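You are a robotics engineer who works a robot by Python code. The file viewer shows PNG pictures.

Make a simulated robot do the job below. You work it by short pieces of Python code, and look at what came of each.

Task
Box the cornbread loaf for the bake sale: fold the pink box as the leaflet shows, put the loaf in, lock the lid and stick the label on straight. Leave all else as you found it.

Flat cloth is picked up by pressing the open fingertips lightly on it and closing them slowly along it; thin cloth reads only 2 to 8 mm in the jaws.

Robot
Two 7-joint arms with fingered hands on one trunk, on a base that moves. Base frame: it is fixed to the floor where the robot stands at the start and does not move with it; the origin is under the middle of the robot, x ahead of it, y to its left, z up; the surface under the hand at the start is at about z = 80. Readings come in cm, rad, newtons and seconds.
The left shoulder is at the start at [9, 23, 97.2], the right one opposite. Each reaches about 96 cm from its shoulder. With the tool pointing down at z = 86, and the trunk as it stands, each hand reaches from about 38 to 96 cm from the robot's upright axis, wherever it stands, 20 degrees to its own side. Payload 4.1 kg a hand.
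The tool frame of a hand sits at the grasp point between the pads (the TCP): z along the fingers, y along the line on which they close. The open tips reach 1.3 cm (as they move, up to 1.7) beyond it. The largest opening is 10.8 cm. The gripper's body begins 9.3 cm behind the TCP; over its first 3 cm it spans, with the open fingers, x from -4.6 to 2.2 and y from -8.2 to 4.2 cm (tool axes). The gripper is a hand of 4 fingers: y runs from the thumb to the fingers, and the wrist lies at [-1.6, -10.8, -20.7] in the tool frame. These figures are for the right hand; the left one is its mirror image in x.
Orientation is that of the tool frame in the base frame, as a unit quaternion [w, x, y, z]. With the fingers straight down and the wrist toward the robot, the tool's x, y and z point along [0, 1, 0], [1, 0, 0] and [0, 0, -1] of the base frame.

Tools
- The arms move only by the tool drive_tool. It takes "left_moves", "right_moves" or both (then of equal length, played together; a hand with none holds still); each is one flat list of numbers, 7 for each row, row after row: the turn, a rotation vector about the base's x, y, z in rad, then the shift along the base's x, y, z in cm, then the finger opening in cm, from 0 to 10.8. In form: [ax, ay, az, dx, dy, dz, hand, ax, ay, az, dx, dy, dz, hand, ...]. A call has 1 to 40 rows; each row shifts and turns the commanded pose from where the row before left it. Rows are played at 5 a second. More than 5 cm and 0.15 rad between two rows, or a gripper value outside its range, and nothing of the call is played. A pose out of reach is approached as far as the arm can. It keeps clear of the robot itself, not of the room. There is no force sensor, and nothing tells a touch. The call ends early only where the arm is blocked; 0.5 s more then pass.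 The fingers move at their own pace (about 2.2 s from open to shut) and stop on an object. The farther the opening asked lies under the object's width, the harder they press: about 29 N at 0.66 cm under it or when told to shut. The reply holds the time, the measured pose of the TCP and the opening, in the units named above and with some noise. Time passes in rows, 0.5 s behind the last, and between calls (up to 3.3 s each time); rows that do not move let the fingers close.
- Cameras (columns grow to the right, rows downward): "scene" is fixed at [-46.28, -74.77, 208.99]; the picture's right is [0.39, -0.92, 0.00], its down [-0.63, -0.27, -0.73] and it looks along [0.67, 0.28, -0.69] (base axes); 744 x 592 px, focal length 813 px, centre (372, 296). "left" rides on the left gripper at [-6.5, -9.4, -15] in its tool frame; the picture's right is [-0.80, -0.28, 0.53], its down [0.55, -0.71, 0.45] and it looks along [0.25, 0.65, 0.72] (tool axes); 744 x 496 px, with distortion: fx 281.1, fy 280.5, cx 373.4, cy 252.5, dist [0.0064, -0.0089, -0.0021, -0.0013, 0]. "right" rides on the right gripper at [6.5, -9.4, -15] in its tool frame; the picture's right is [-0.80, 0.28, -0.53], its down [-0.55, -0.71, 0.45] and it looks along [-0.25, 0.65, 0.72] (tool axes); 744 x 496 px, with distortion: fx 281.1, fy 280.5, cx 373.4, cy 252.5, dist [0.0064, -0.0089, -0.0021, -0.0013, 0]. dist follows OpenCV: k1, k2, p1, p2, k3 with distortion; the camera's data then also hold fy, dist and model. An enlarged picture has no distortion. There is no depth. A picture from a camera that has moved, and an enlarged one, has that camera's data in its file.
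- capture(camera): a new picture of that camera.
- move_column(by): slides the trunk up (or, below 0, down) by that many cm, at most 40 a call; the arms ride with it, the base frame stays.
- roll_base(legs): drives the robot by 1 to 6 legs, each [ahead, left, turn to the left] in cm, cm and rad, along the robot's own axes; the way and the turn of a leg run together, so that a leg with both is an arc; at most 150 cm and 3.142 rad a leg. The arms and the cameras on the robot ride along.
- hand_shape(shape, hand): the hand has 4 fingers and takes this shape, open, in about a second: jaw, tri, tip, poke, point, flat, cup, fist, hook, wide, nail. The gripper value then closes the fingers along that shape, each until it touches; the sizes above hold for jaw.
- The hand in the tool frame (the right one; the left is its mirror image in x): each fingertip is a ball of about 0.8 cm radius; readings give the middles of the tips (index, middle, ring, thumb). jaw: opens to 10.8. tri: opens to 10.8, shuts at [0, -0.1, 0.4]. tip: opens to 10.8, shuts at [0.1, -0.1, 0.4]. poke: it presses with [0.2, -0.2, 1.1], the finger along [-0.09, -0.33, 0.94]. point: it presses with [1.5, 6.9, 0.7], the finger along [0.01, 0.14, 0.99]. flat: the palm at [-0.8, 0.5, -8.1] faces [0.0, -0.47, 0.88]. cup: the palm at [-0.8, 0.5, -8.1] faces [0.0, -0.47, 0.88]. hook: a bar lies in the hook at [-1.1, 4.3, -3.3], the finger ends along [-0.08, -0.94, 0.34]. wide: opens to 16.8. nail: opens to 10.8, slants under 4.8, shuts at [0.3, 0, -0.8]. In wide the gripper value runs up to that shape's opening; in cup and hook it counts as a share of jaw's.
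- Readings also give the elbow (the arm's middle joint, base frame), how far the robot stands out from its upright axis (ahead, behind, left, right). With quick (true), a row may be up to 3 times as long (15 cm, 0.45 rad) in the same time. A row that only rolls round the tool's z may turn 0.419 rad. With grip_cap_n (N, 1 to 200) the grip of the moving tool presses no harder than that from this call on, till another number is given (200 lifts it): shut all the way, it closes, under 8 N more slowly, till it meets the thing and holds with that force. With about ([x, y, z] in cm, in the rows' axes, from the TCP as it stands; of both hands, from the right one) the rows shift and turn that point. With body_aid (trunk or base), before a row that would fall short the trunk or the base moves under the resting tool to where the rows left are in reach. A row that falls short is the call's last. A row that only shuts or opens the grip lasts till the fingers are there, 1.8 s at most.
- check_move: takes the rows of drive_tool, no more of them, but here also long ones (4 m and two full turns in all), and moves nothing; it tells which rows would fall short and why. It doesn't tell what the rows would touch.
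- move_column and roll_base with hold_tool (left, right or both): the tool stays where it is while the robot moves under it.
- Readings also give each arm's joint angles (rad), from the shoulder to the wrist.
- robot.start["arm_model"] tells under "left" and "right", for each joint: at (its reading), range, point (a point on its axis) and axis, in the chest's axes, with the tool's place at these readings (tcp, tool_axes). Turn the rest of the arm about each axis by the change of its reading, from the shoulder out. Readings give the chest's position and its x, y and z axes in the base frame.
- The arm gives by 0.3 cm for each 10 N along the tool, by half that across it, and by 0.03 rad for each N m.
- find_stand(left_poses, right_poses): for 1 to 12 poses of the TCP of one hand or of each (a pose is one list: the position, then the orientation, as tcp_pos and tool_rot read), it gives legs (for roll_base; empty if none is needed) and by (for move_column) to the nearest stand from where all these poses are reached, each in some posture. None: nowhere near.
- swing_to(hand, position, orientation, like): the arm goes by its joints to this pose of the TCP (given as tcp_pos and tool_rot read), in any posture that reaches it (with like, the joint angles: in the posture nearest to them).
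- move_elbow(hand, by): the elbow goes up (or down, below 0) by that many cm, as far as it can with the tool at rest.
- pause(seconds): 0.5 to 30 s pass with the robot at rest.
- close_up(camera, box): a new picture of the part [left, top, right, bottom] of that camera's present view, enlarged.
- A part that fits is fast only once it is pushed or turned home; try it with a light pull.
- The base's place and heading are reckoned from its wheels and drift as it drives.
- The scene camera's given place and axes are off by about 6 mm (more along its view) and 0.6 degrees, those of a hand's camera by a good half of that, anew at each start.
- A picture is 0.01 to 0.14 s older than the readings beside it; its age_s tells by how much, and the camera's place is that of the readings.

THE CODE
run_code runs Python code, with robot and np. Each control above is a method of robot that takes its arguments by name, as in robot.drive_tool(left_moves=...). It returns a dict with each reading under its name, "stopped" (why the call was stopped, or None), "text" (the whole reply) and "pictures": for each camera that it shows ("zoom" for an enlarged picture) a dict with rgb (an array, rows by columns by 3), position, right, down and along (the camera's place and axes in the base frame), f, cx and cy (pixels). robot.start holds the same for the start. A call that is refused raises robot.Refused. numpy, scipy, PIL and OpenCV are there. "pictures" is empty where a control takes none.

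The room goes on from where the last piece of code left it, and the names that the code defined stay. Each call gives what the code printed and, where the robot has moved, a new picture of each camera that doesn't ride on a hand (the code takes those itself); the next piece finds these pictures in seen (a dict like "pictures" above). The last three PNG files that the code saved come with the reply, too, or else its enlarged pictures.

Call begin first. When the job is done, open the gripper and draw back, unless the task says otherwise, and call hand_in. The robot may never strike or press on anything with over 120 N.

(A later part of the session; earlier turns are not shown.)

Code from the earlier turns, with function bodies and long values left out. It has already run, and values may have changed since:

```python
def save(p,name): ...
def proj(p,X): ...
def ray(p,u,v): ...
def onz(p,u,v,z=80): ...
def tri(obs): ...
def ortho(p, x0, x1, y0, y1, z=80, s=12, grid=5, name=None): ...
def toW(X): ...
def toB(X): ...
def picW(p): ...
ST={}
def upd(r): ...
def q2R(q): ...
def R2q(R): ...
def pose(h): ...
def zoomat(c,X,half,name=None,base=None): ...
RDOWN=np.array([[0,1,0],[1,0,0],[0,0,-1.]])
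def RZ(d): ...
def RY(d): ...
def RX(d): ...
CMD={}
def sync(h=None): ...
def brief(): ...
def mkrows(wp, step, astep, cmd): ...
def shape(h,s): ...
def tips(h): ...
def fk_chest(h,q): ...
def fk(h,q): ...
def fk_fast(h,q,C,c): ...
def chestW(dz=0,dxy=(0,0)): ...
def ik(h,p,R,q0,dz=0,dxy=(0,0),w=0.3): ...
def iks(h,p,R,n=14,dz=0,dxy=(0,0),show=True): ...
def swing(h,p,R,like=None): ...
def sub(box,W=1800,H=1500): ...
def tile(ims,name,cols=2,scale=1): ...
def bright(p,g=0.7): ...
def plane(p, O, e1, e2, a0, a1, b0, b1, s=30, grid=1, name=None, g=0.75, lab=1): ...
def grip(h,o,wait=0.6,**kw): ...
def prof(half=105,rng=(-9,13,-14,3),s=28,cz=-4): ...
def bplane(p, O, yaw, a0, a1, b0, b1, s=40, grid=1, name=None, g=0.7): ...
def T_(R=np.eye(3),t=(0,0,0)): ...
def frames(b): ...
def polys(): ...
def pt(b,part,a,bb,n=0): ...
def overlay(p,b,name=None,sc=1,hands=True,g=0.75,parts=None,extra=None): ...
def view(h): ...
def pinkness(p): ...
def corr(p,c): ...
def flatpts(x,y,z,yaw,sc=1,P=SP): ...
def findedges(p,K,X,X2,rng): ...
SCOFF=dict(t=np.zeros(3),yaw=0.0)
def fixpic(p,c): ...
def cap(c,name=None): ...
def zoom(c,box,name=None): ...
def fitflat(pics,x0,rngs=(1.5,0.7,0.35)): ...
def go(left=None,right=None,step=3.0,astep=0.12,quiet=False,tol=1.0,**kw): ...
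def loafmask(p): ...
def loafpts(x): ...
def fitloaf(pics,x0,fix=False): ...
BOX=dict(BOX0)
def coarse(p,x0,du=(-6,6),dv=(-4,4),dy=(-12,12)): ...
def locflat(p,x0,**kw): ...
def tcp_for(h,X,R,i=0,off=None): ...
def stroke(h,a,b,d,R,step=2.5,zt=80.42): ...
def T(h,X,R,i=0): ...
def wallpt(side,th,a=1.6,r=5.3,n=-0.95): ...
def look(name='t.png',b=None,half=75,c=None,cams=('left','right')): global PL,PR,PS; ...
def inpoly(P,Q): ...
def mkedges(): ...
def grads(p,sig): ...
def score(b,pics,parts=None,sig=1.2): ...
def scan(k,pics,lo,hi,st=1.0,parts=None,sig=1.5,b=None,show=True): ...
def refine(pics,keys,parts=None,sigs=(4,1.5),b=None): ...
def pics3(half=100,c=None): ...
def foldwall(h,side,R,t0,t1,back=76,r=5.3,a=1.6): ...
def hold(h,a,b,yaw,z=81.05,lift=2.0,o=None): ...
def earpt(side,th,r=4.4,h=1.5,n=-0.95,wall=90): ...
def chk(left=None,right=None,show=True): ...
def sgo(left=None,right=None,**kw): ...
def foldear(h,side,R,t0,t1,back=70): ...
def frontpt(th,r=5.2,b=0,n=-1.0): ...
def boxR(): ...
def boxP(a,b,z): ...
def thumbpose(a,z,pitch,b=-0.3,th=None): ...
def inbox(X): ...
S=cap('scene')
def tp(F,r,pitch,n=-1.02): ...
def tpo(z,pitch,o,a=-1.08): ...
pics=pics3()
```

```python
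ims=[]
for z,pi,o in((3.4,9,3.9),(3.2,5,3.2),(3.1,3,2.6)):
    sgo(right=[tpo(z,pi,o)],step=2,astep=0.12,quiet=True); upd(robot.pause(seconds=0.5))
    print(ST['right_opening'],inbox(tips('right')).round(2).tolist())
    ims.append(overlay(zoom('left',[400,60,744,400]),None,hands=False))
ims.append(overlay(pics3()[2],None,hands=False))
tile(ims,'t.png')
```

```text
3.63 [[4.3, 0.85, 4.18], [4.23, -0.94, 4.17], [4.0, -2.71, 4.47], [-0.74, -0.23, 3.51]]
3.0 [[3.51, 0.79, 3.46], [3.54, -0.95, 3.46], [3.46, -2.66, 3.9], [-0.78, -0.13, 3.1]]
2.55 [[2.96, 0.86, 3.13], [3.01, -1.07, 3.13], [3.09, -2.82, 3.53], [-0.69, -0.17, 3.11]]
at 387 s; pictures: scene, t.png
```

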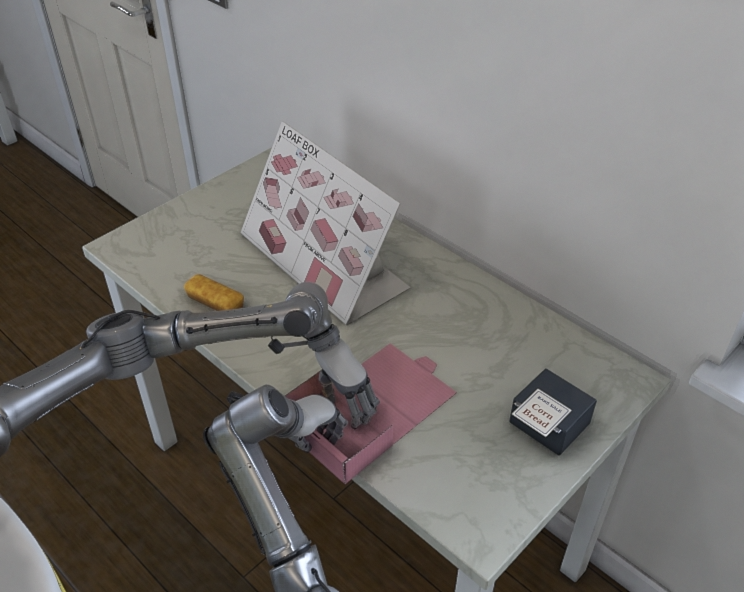

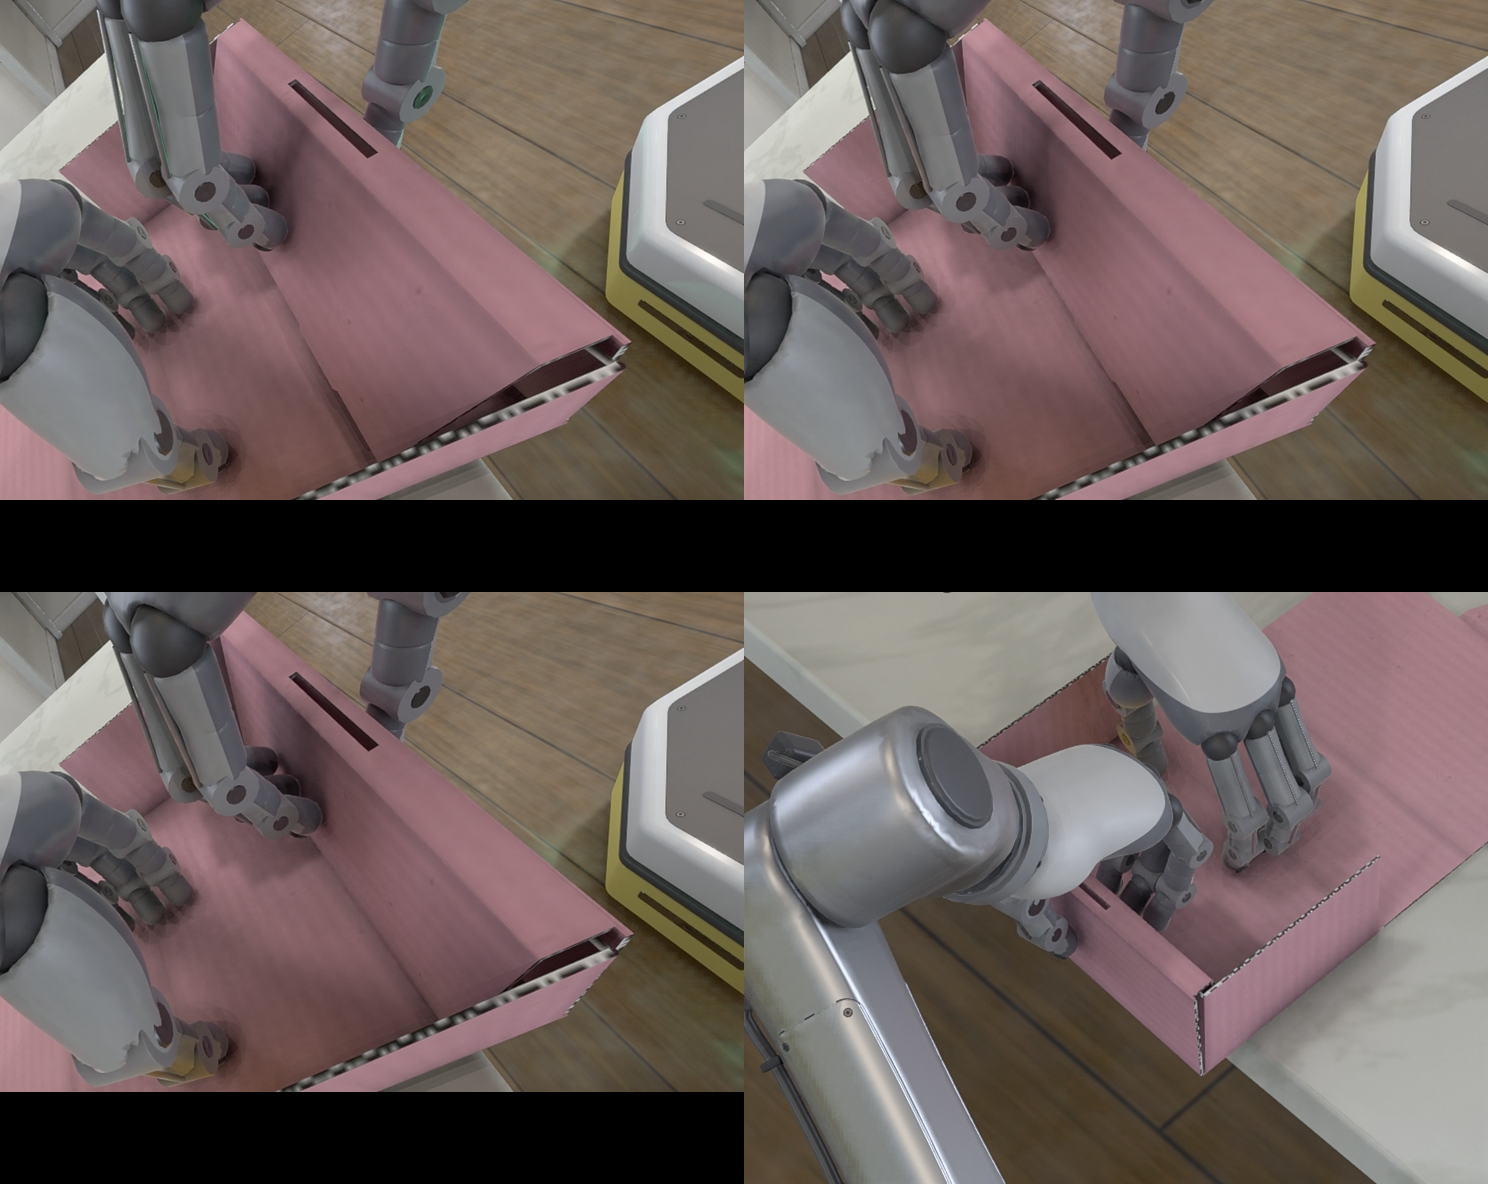

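```python
ims=[]
for z,pi,o in((3.0,2,2.15),(3.0,1,1.75),(3.0,0,1.35)):
    sgo(right=[tpo(z,pi,o,a=-1.3)],step=2,astep=0.12,quiet=True); upd(robot.pause(seconds=0.6))
    print(ST['right_opening'],inbox(tips('right')).round(2).tolist())
    ims.append(overlay(zoom('left',[420,130,720,380]),None,hands=False))
ims.append(overlay(pics3()[2],None,hands=False))
tile(ims,'t.png')
```

```text
2.26 [[2.28, 0.71, 2.96], [2.3, -1.02, 3.11], [2.52, -2.73, 3.39], [-1.1, -0.1, 3.02]]
2.07 [[1.81, 0.83, 2.84], [2.02, -0.98, 2.87], [2.04, -2.71, 3.2], [-1.02, 0.02, 2.93]]
2.04 [[1.65, 0.83, 2.91], [1.74, -0.96, 2.93], [1.89, -2.71, 3.26], [-1.24, -0.06, 3.0]]
at 391 s; pictures: scene, t.png
```

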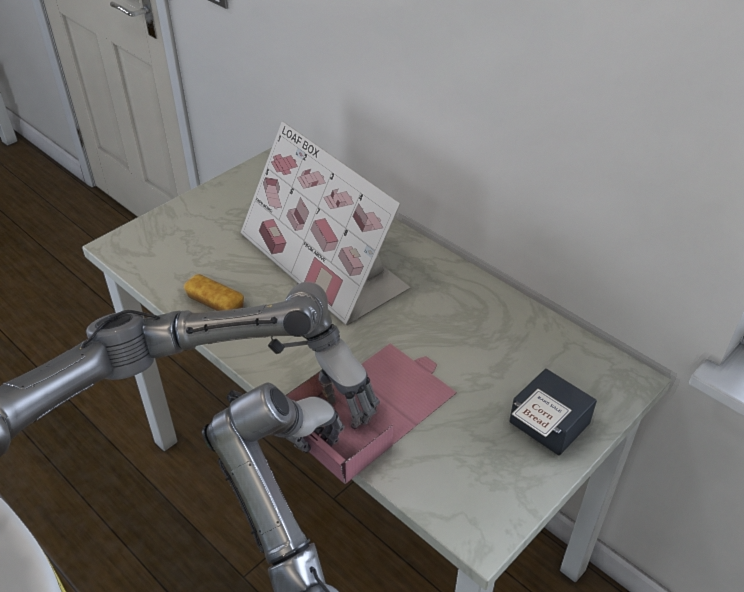

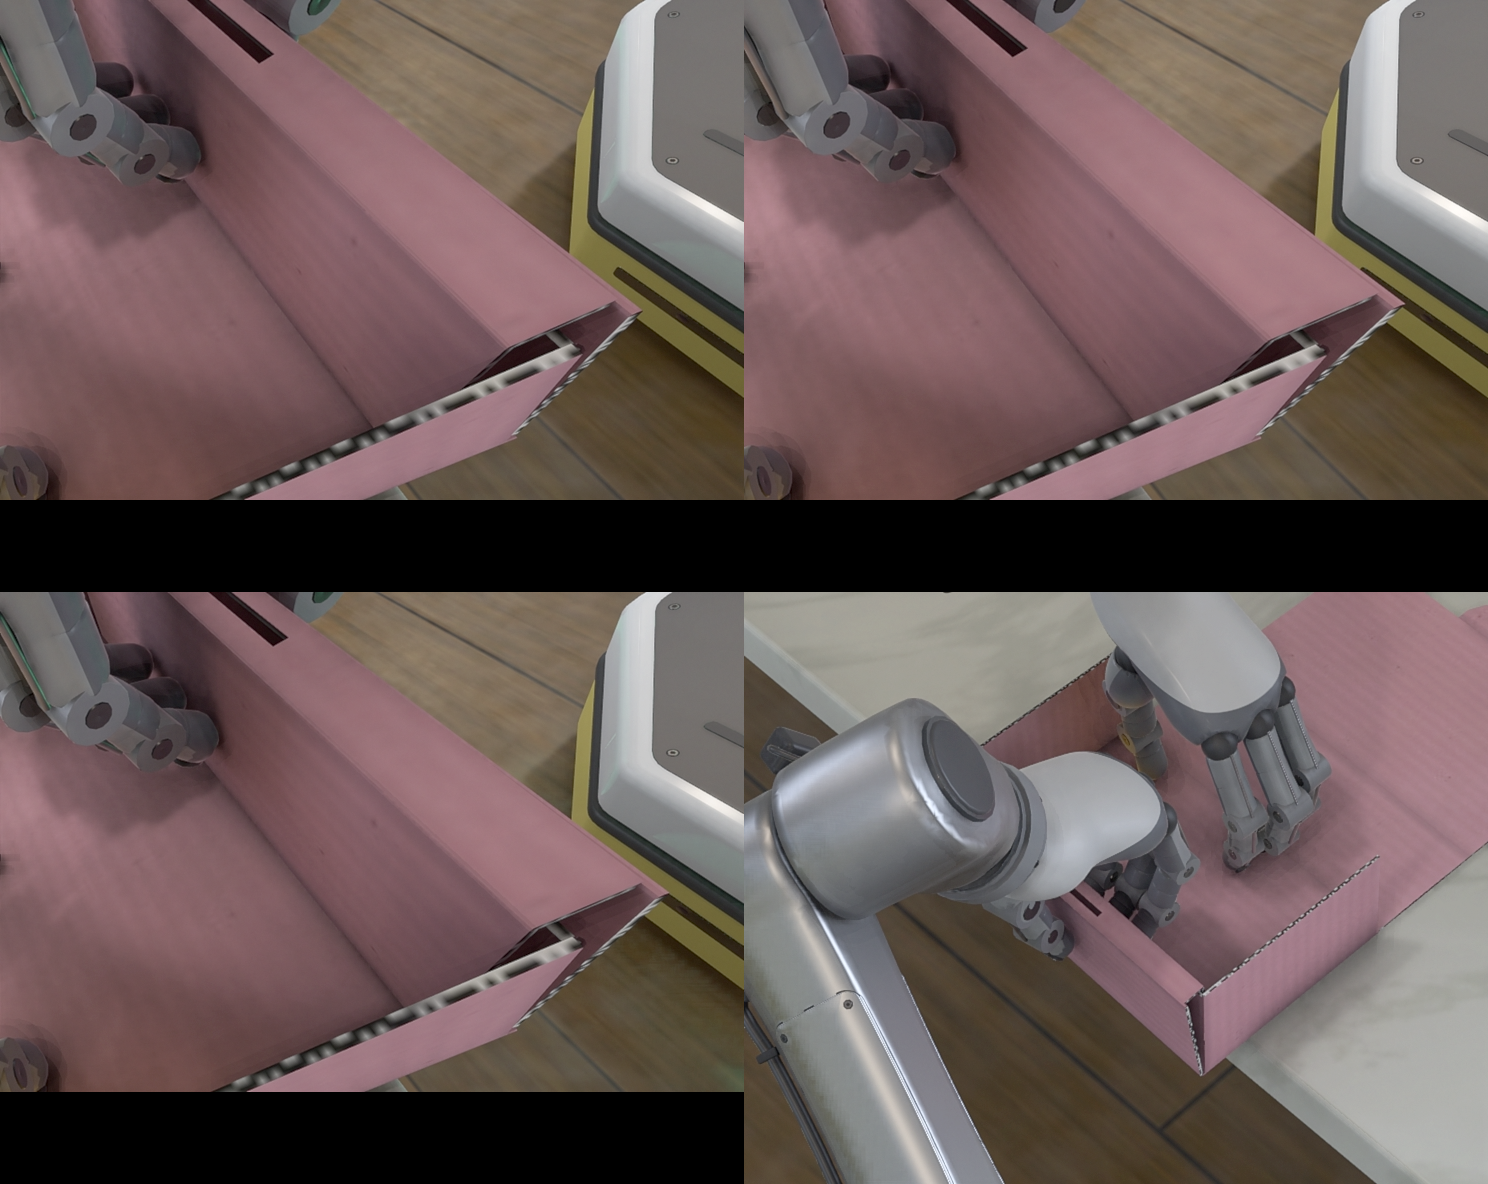

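```python
z0=zoom('left',[490,230,610,340])
sgo(right=[tpo(3.0,0,1.35,a=-0.95)],step=0.2,quiet=True); upd(robot.pause(seconds=0.6))
print(ST['right_opening'],inbox(tips('right')).round(2).tolist())
z1=zoom('left',[490,230,610,340]); z2=zoom('left',[420,130,720,380])
BOX.update(F=88,rim=90,inn=90,L=89,R=89,eL=90,eR=90)
tile([overlay(z0,None,hands=False),overlay(z1,None,hands=False),overlay(z2,None,hands=False),overlay(z1,BOX,hands=False)],'t.png')
```

```text
1.73 [[2.0, 0.74, 2.93], [1.94, -1.04, 3.01], [2.25, -2.77, 3.32], [-0.88, -0.11, 3.06]]
at 393 s; pictures: scene, t.png
```

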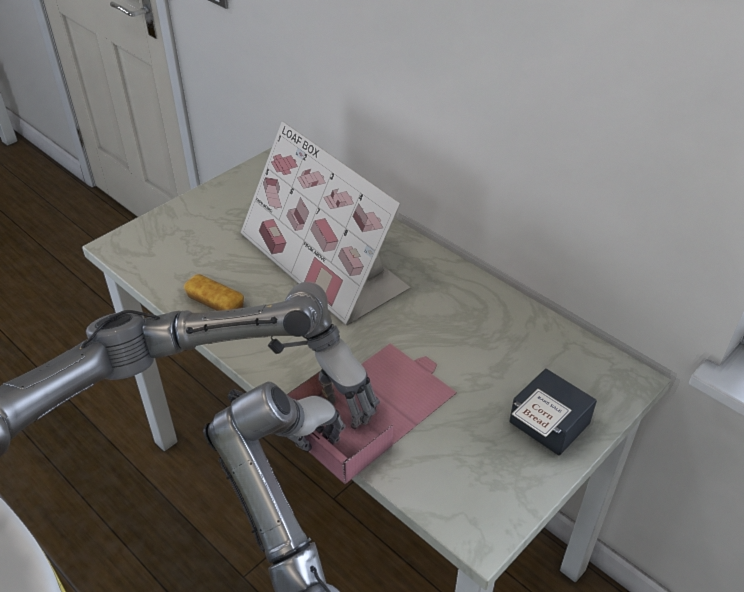

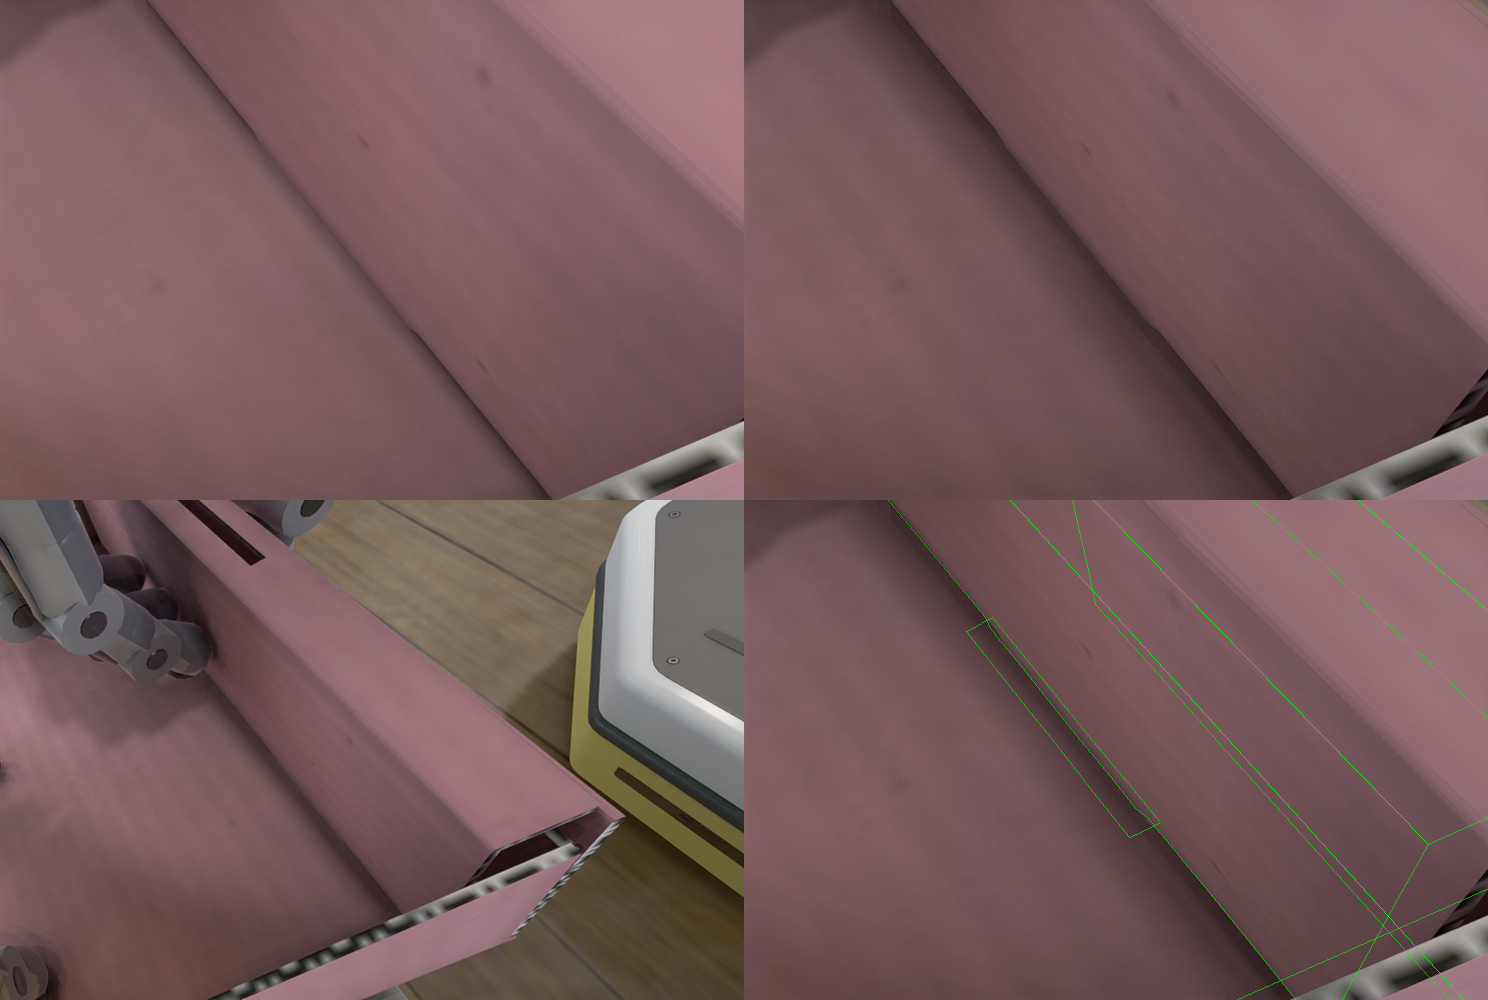

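```python
P,R,o=tpo(3.0,0,1.35,a=-0.95)
sgo(right=[(P,R,0.9)],quiet=True); upd(robot.pause(seconds=0.6))
print(ST['right_opening'],inbox(tips('right')).round(2).tolist())
z0=zoom('left',[490,230,610,340])
P,R,o=tpo(2.95,-5,1.35,a=-0.9)
sgo(right=[(P,R,0.9)],step=0.2,astep=0.03,quiet=True); upd(robot.pause(seconds=0.6))
print(ST['right_opening'],inbox(tips('right')).round(2).tolist())
z1=zoom('left',[490,230,610,340]); z2=zoom('left',[420,130,720,380]); z3=zoomat('scene',boxP(0,-7,3),40,base=S)
tile([overlay(z,None,hands=False) for z in(z0,z1,z2,z3)],'t.png')
```

```text
1.51 [[2.02, 0.75, 2.93], [1.94, -1.09, 2.98], [2.26, -2.76, 3.32], [-0.68, -0.01, 3.04]]
1.45 [[1.91, 0.7, 2.73], [1.83, -1.01, 2.77], [2.21, -2.81, 3.09], [-0.76, -0.07, 3.1]]
at 396 s; pictures: scene, t.png
```

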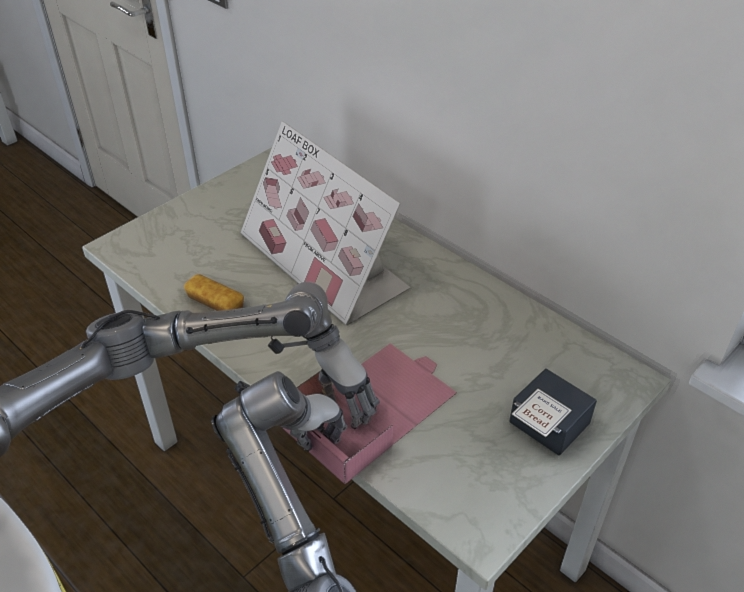

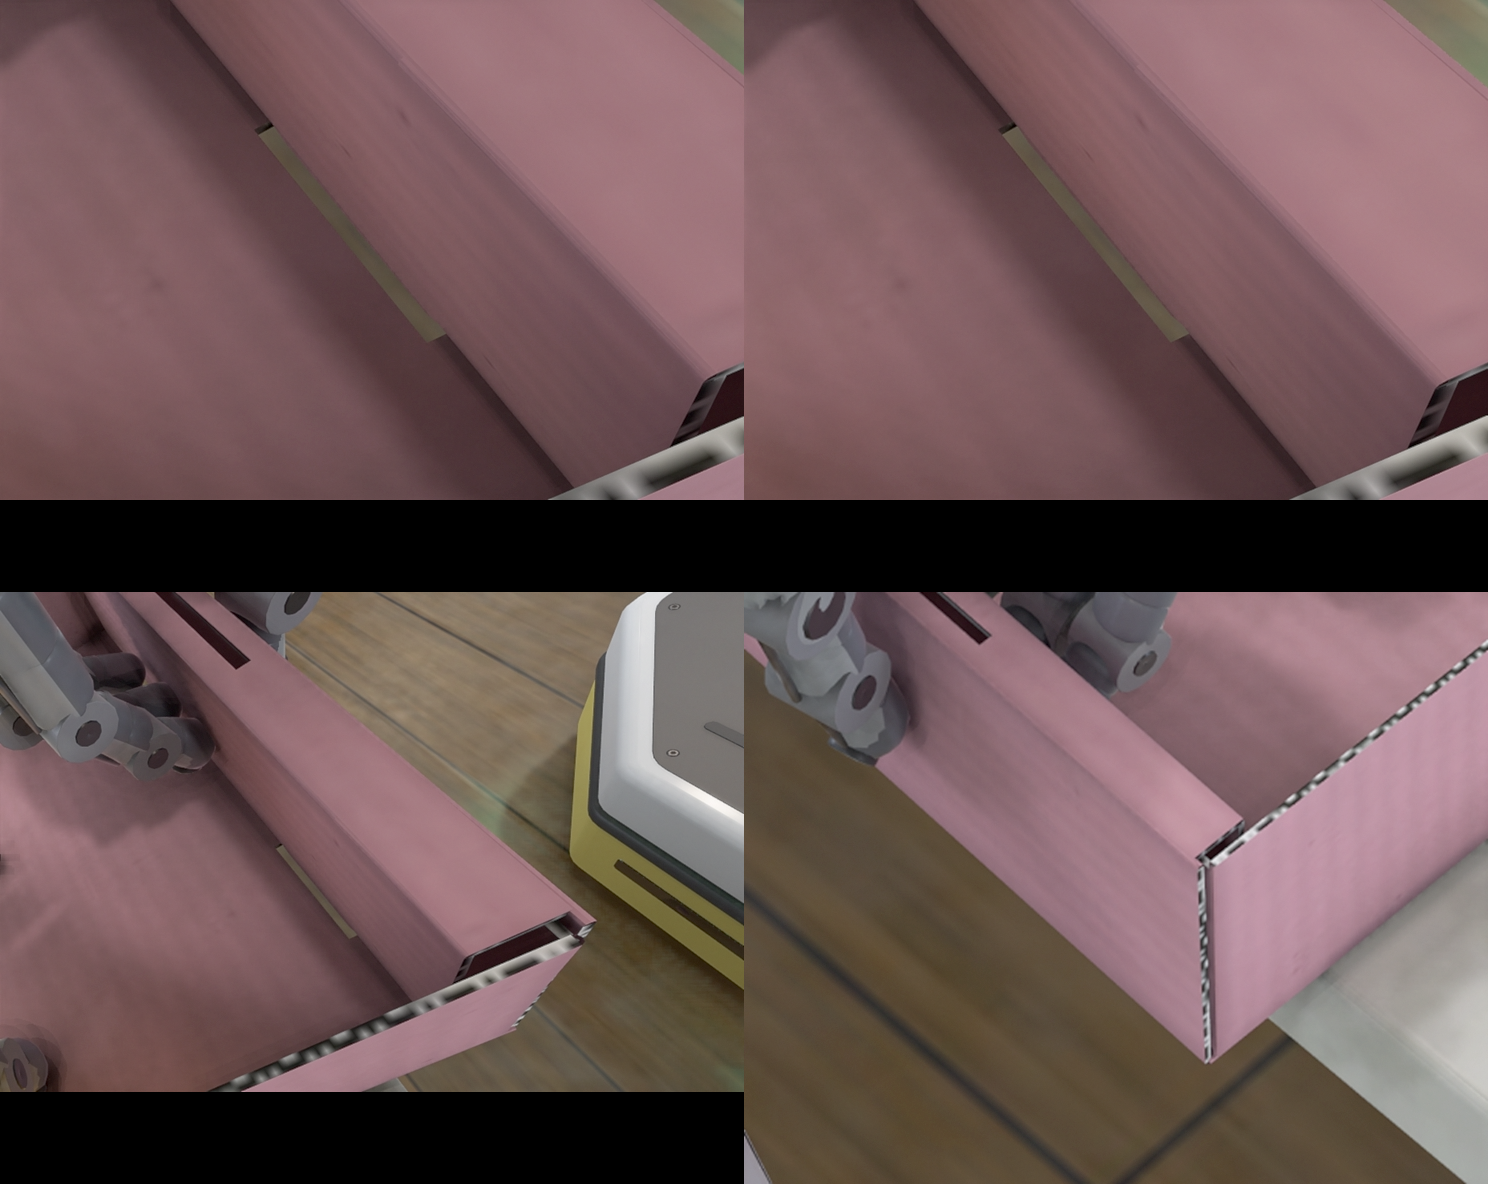

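```python
ims=[]
P,R=CMD['right'][0],CMD['right'][1]
for o in(1.9,3.2):
    sgo(right=[(P,R,o)],quiet=True); upd(robot.pause(seconds=0.8))
    print(ST['right_opening'],inbox(tips('right')).round(2).tolist())
    ims.append(overlay(zoom('left',[490,230,610,340]),None,hands=False))
z2=zoom('left',[420,130,720,380]); z3=zoomat('scene',boxP(0,-7,3),40,base=S)
tile(ims+[overlay(z,None,hands=False) for z in(z2,z3)],'t.png')
```

```text
1.95 [[2.13, 0.61, 2.57], [2.11, -1.03, 2.59], [2.23, -2.93, 2.94], [-1.23, -0.19, 2.98]]
3.18 [[2.82, 0.68, 2.54], [2.73, -1.07, 2.54], [2.92, -2.81, 2.82], [-1.94, -0.19, 2.98]]
at 399 s; pictures: scene, t.png
```

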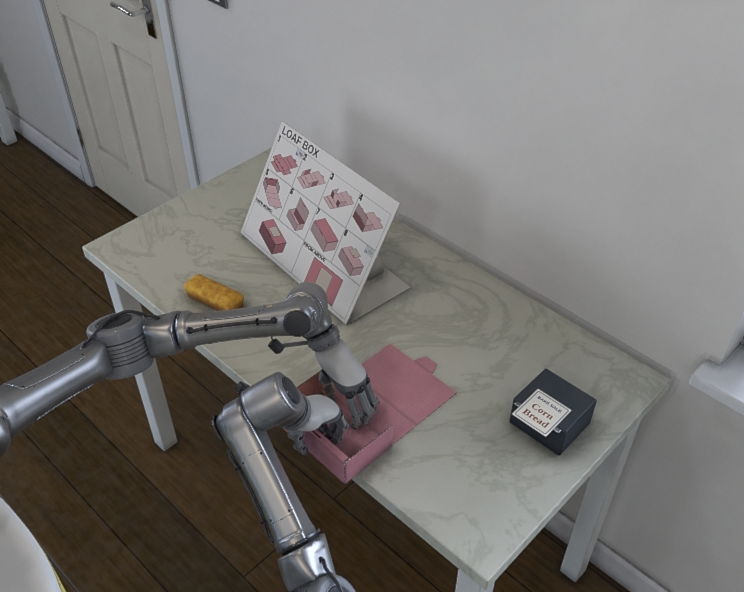

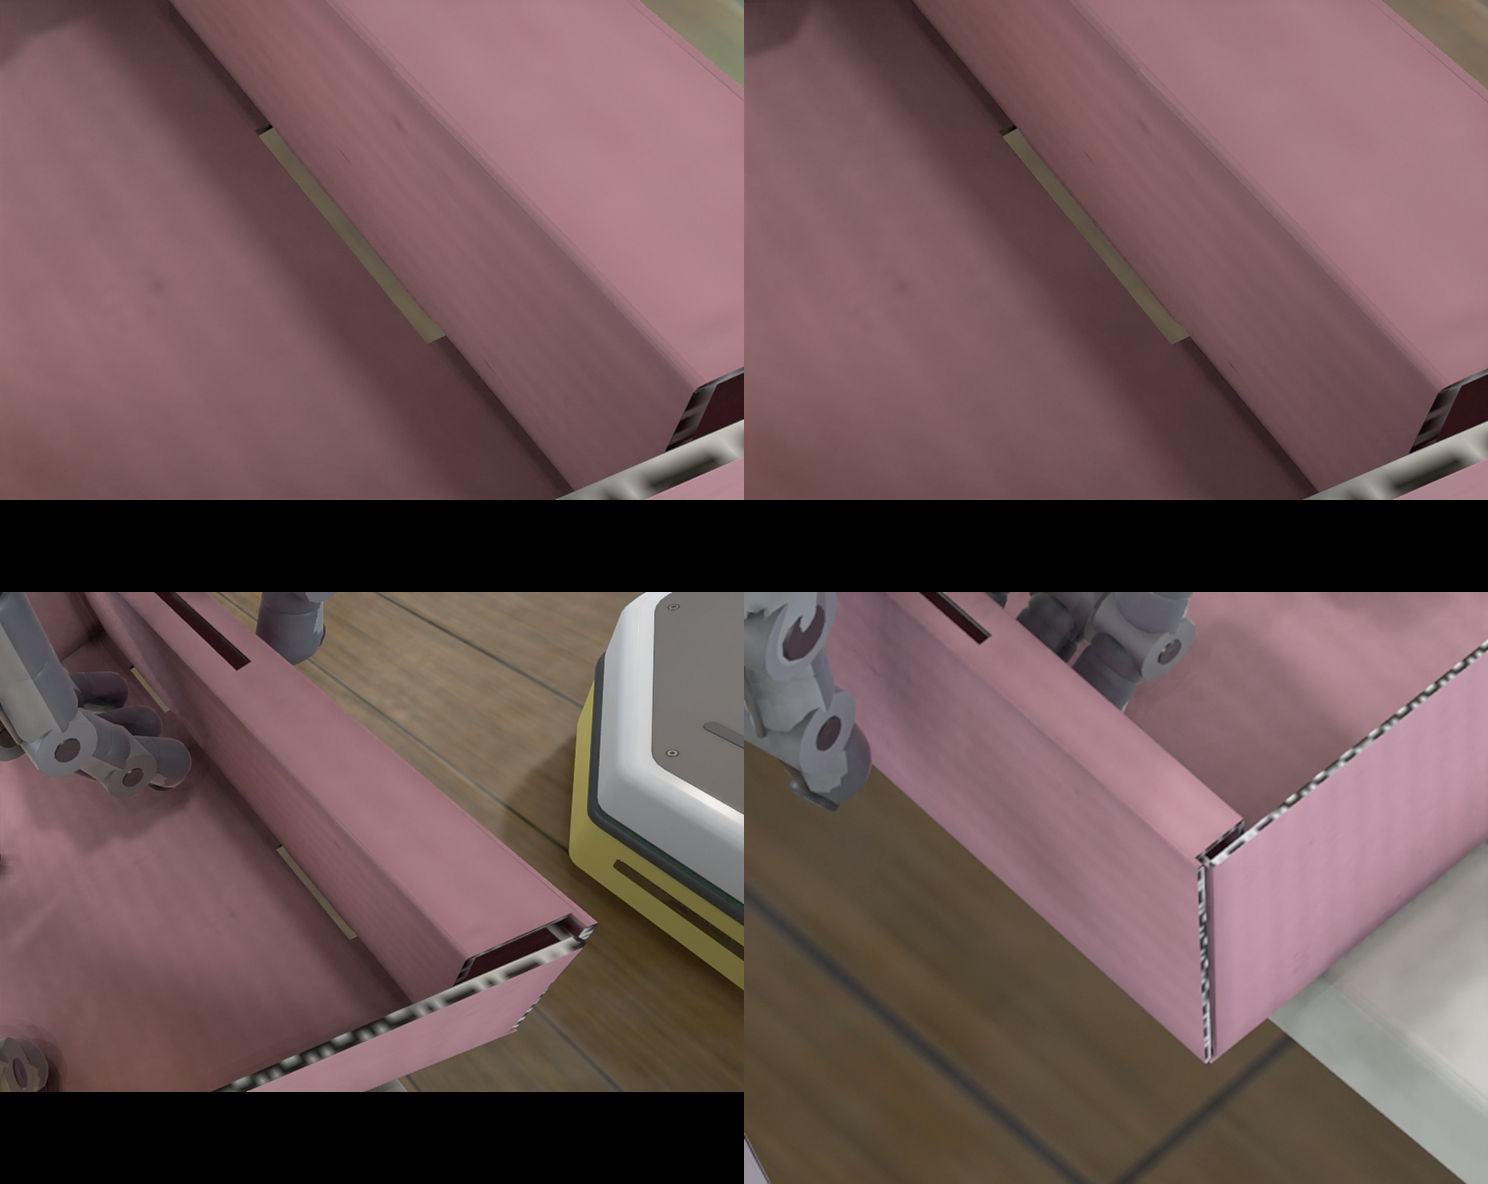

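```python
BOX.update(F=90,rim=90,inn=90,L=88,R=88,eL=90,eR=90)
sgo(left=[(CMD['left'][0]+[0,0,2],None)],step=1,quiet=True)
sgo(left=[(CMD['left'][0]+[0,2,12],None),([12,16,97],RZ(-40)@RDOWN)],astep=0.1,quiet=True)
P,R,o=tpo(4.0,3,4.0,a=-2.2)
sgo(right=[(P,R,4.0)],step=0.6,quiet=True)
pics=pics3(); b=dict(BOX); refine(pics[2:],['x','y','yaw','L','R'],sigs=(2,1.2),b=b)
tile([overlay(p,b) for p in pics],'t.png')
for dxy,dz in(((13,0),4),):
    iks('left',[28.5,-1,80.2],RZ(-20)@RDOWN,n=8,dz=dz,dxy=dxy)
    iks('right',[-2.7,0,84],RDOWN,n=8,dz=dz,dxy=dxy)
```

```text
{'x': -3.44, 'y': 0.1, 'yaw': -1.87, 'L': 90.5, 'R': 88.88}
left [ 1.25  0.37 -1.23  1.14  0.86 -0.96  0.8 ] margin 0.78 elbow [ -7.  27. 103.] wrist [ 19.   4. 101.]
left [ 1.46  0.39 -1.54  0.73 -1.66  0.71 -2.75] margin 0.25 elbow [ -5.  25. 110.] wrist [ 19.   4. 101.]
left [ 1.14 -0.39  0.99  1.06  2.64  1.18  2.53] margin 0.01 elbow [-15.   6.  96.] wrist [ 19.   4. 101.]
right [ 1.81  0.57 -1.78  2.04 -2.16  1.25 -1.11] margin 0.47 elbow [ -7. -27. 125.] wrist [-14.  -2. 105.]
right [ 1.38  0.64 -1.62  2.34  0.66 -1.64  2.06] margin 0.17 elbow [ -7. -35. 110.] wrist [-14.  -2. 105.]
right [ 0.4  -0.17 -0.67  2.11 -0.37 -2.01  0.58] margin 0.00 elbow [-30. -14.  78.] wrist [-14.  -2. 105.]
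at 405 s; pictures: scene, t.png
```

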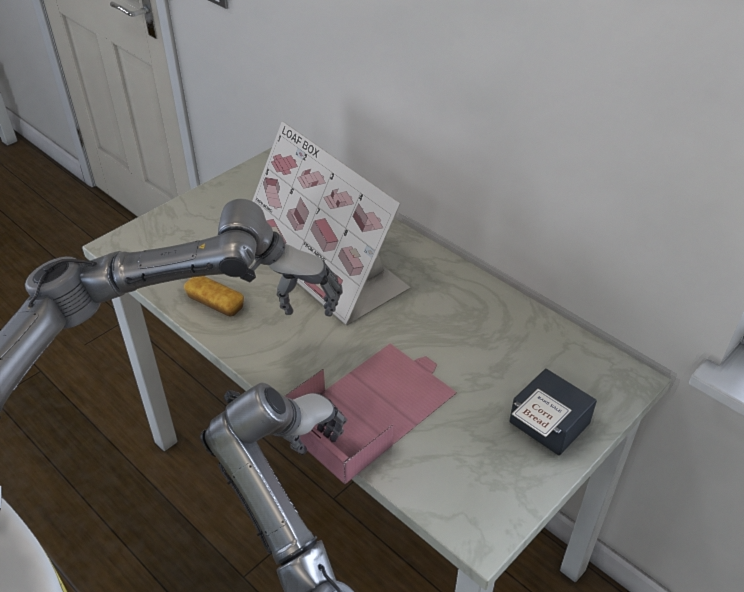

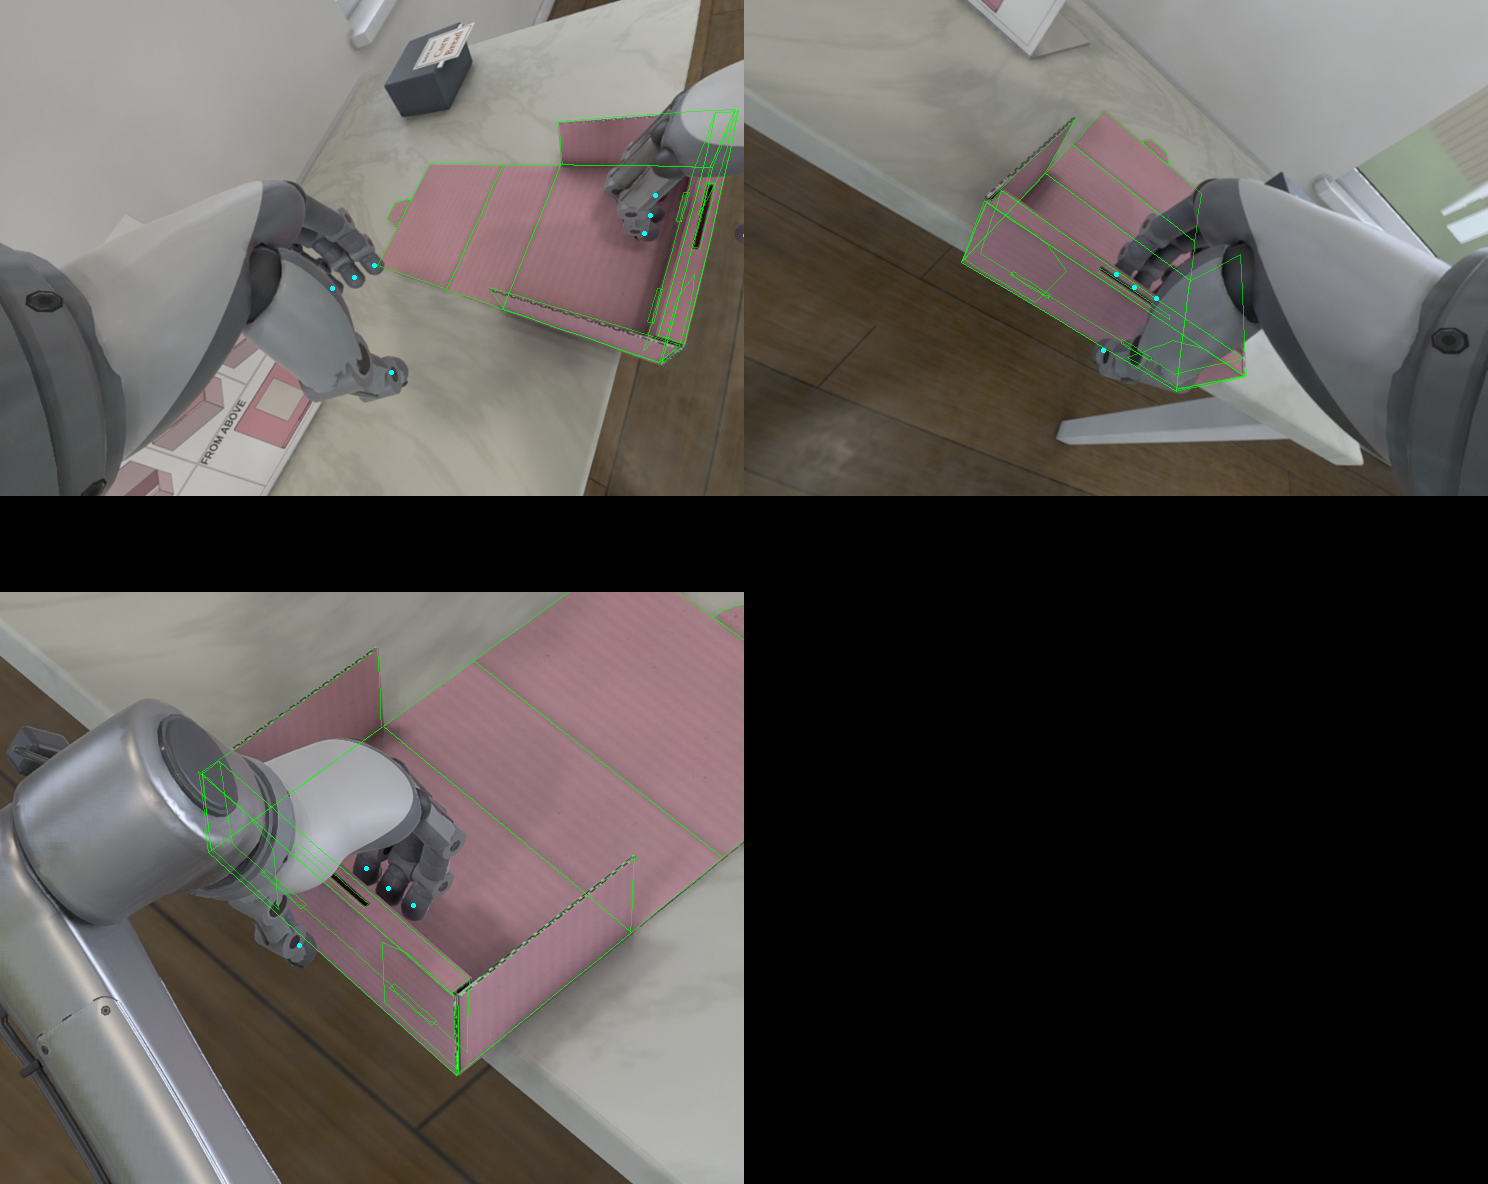

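```python
BOX.update(b)
r=upd(robot.move_column(by=5,hold_tool='both')); print(r['stopped'])
r=upd(robot.roll_base(legs=[[11,0,0]],hold_tool='both')); print(r['stopped']); brief(); sync()
shape('left','nail'); grip('left',4.8,wait=1.0,grip_cap_n=5)
Rn=boxR()@RZ(-5)@RDOWN
c=pt(BOX,'floor',31.9,0)
sgo(left=[([22,4,95],RZ(-20)@RDOWN),([c[0],c[1],84],Rn)],step=2,astep=0.1)
pics=pics3(c=boxP(20,0,2)); bs=[]
for p in pics:
    b=dict(BOX); refine([p],['x','y','yaw'],sigs=(3,1.2),b=b); bs.append(b)
tile([overlay(p,b) for p,b in zip(pics,bs)],'t.png')
```

```text
None
None
left tcp [11.79 15.99 96.83] err [-0.21 -0.01 -0.17] rot err [-0.2  0.   0.1] open 6.06 jaw q [ 1.1   1.02 -0.88  1.97  1.23 -1.17  0.46] elb [-18.  49. 110.]
right tcp [-3.22 -0.06 84.54] err [-0.43 -0.09 -0.03] rot err [-0.2  0.1  0.2] open 3.94 jaw q [ 0.68  0.26 -0.99  2.19  0.07 -2.02  1.23] elb [-22. -28.  85.]
left nail 10.03 [[0.0, 5.94, 0.43], [1.1, -0.33, -4.86], [2.73, -0.82, -5.51], [0.65, -5.97, 0.18]]
left open 4.81 [[0.07, 3.07, -0.83], [0.94, -0.41, -5.11], [2.7, -0.75, -5.89], [0.17, -3.12, -0.87]]
left tcp [28.49 -1.06 83.9 ] err [ 0.05 -0.12 -0.1 ] rot err [0.2 0.1 0.1] open 4.78 nail q [ 1.28  0.3  -1.14  1.03  0.75 -1.11  0.95] elb [ -9.  23. 104.]
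right tcp [-3.21 -0.28 84.49] err [ 0.01 -0.22 -0.05] rot err [0. 0. 0.] open 3.94 jaw q [ 0.69  0.26 -0.99  2.19  0.08 -2.02  1.23] elb [-22. -28.  85.]
{'x': -3.41, 'y': -0.05, 'yaw': -1.64}
{'x': -3.31, 'y': 0.15, 'yaw': -1.8}
{'x': -3.4, 'y': 0.1, 'yaw': -1.93}
at 417 s; pictures: scene, t.png
```

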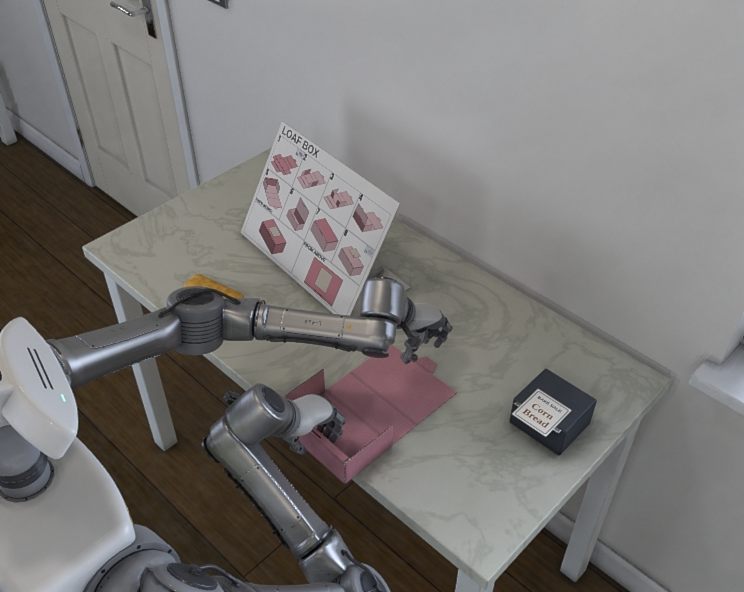

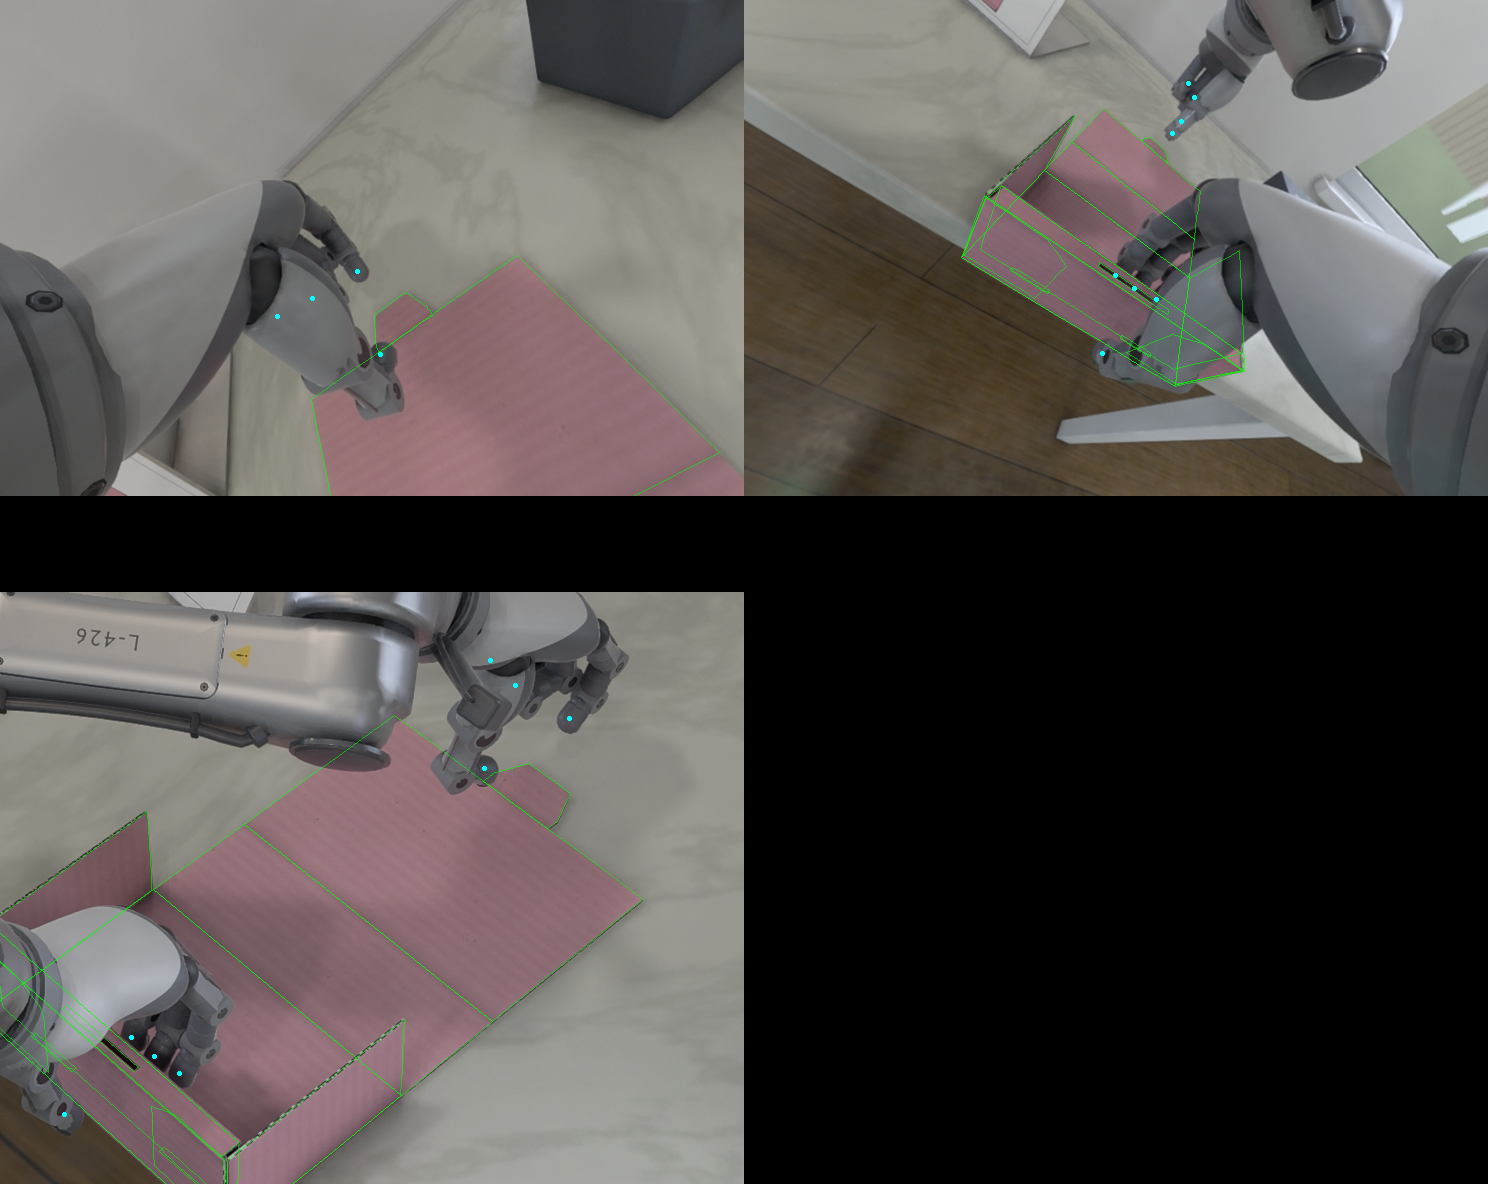

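```python
BOX.update(x=-3.38,y=0.07,yaw=-1.85)
r=upd(robot.move_elbow(hand='right',by=22)); print(r['stopped'],np.round(ST['right_joint angles'],2)); 
Rg=boxR()@RDOWN; Pg=boxP(0.6,0.5,4.3)
sgo(right=[(Pg,Rg,4.0)],step=0.5,quiet=True)
for o in(2.5,0.8): grip('right',o,wait=0.5,grip_cap_n=8)
print(inbox(tips('right')).round(2).tolist())
Rn=boxR()@RY(1.5)@RDOWN; c=pt(BOX,'floor',31.95,0)
sgo(left=[([c[0],c[1],81],Rn)],step=1.0,quiet=True)
for z in(80.4,80.2,80.05,79.9):
    sgo(left=[([c[0],c[1],z],Rn)],step=0.3,quiet=True); print(z,(pose('left')[0]-CMD['left'][0]).round(2),inbox(tips('left'))[[0,3]].round(2).tolist())
def tabviews():
    c=pt(BOX,'floor',32,0,0.5)
    return [overlay(zoomat('scene',c,32,base=S),None,hands=False),overlay(zoomat('left',c,70),None,hands=False)]
tile(tabviews(),'t.png')
```

```text
None [ 1.28  0.61 -1.57  2.29  0.55 -1.71  2.  ]
right open 2.64 [[0.8, 2.02, 0.39], [-1.02, 2.0, 0.44], [-2.76, 2.07, 0.09], [-0.15, -2.0, 0.33]]
right open 1.13 [[0.8, 1.2, 0.46], [-0.85, 1.12, 0.39], [-2.73, 0.86, 0.06], [0.01, -1.45, 0.33]]
[[1.96, 1.24, 3.94], [1.88, -0.41, 4.0], [1.62, -2.29, 4.32], [-0.69, 0.45, 4.05]]
80.4 [-0.21 -0.37  0.04] [[34.89, -0.37, 1.03], [28.65, -0.21, 1.24]]
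80.2 [-0.18 -0.15  0.06] [[34.91, -0.14, 0.85], [28.67, 0.02, 1.06]]
80.05 [-0.18 -0.01  0.15] [[34.9, 0.01, 0.77], [28.67, 0.16, 0.99]]
79.9 [-0.18 -0.01  0.28] [[34.9, 0.01, 0.74], [28.52, 0.23, 1.09]]
at 428 s; pictures: scene, t.png
```

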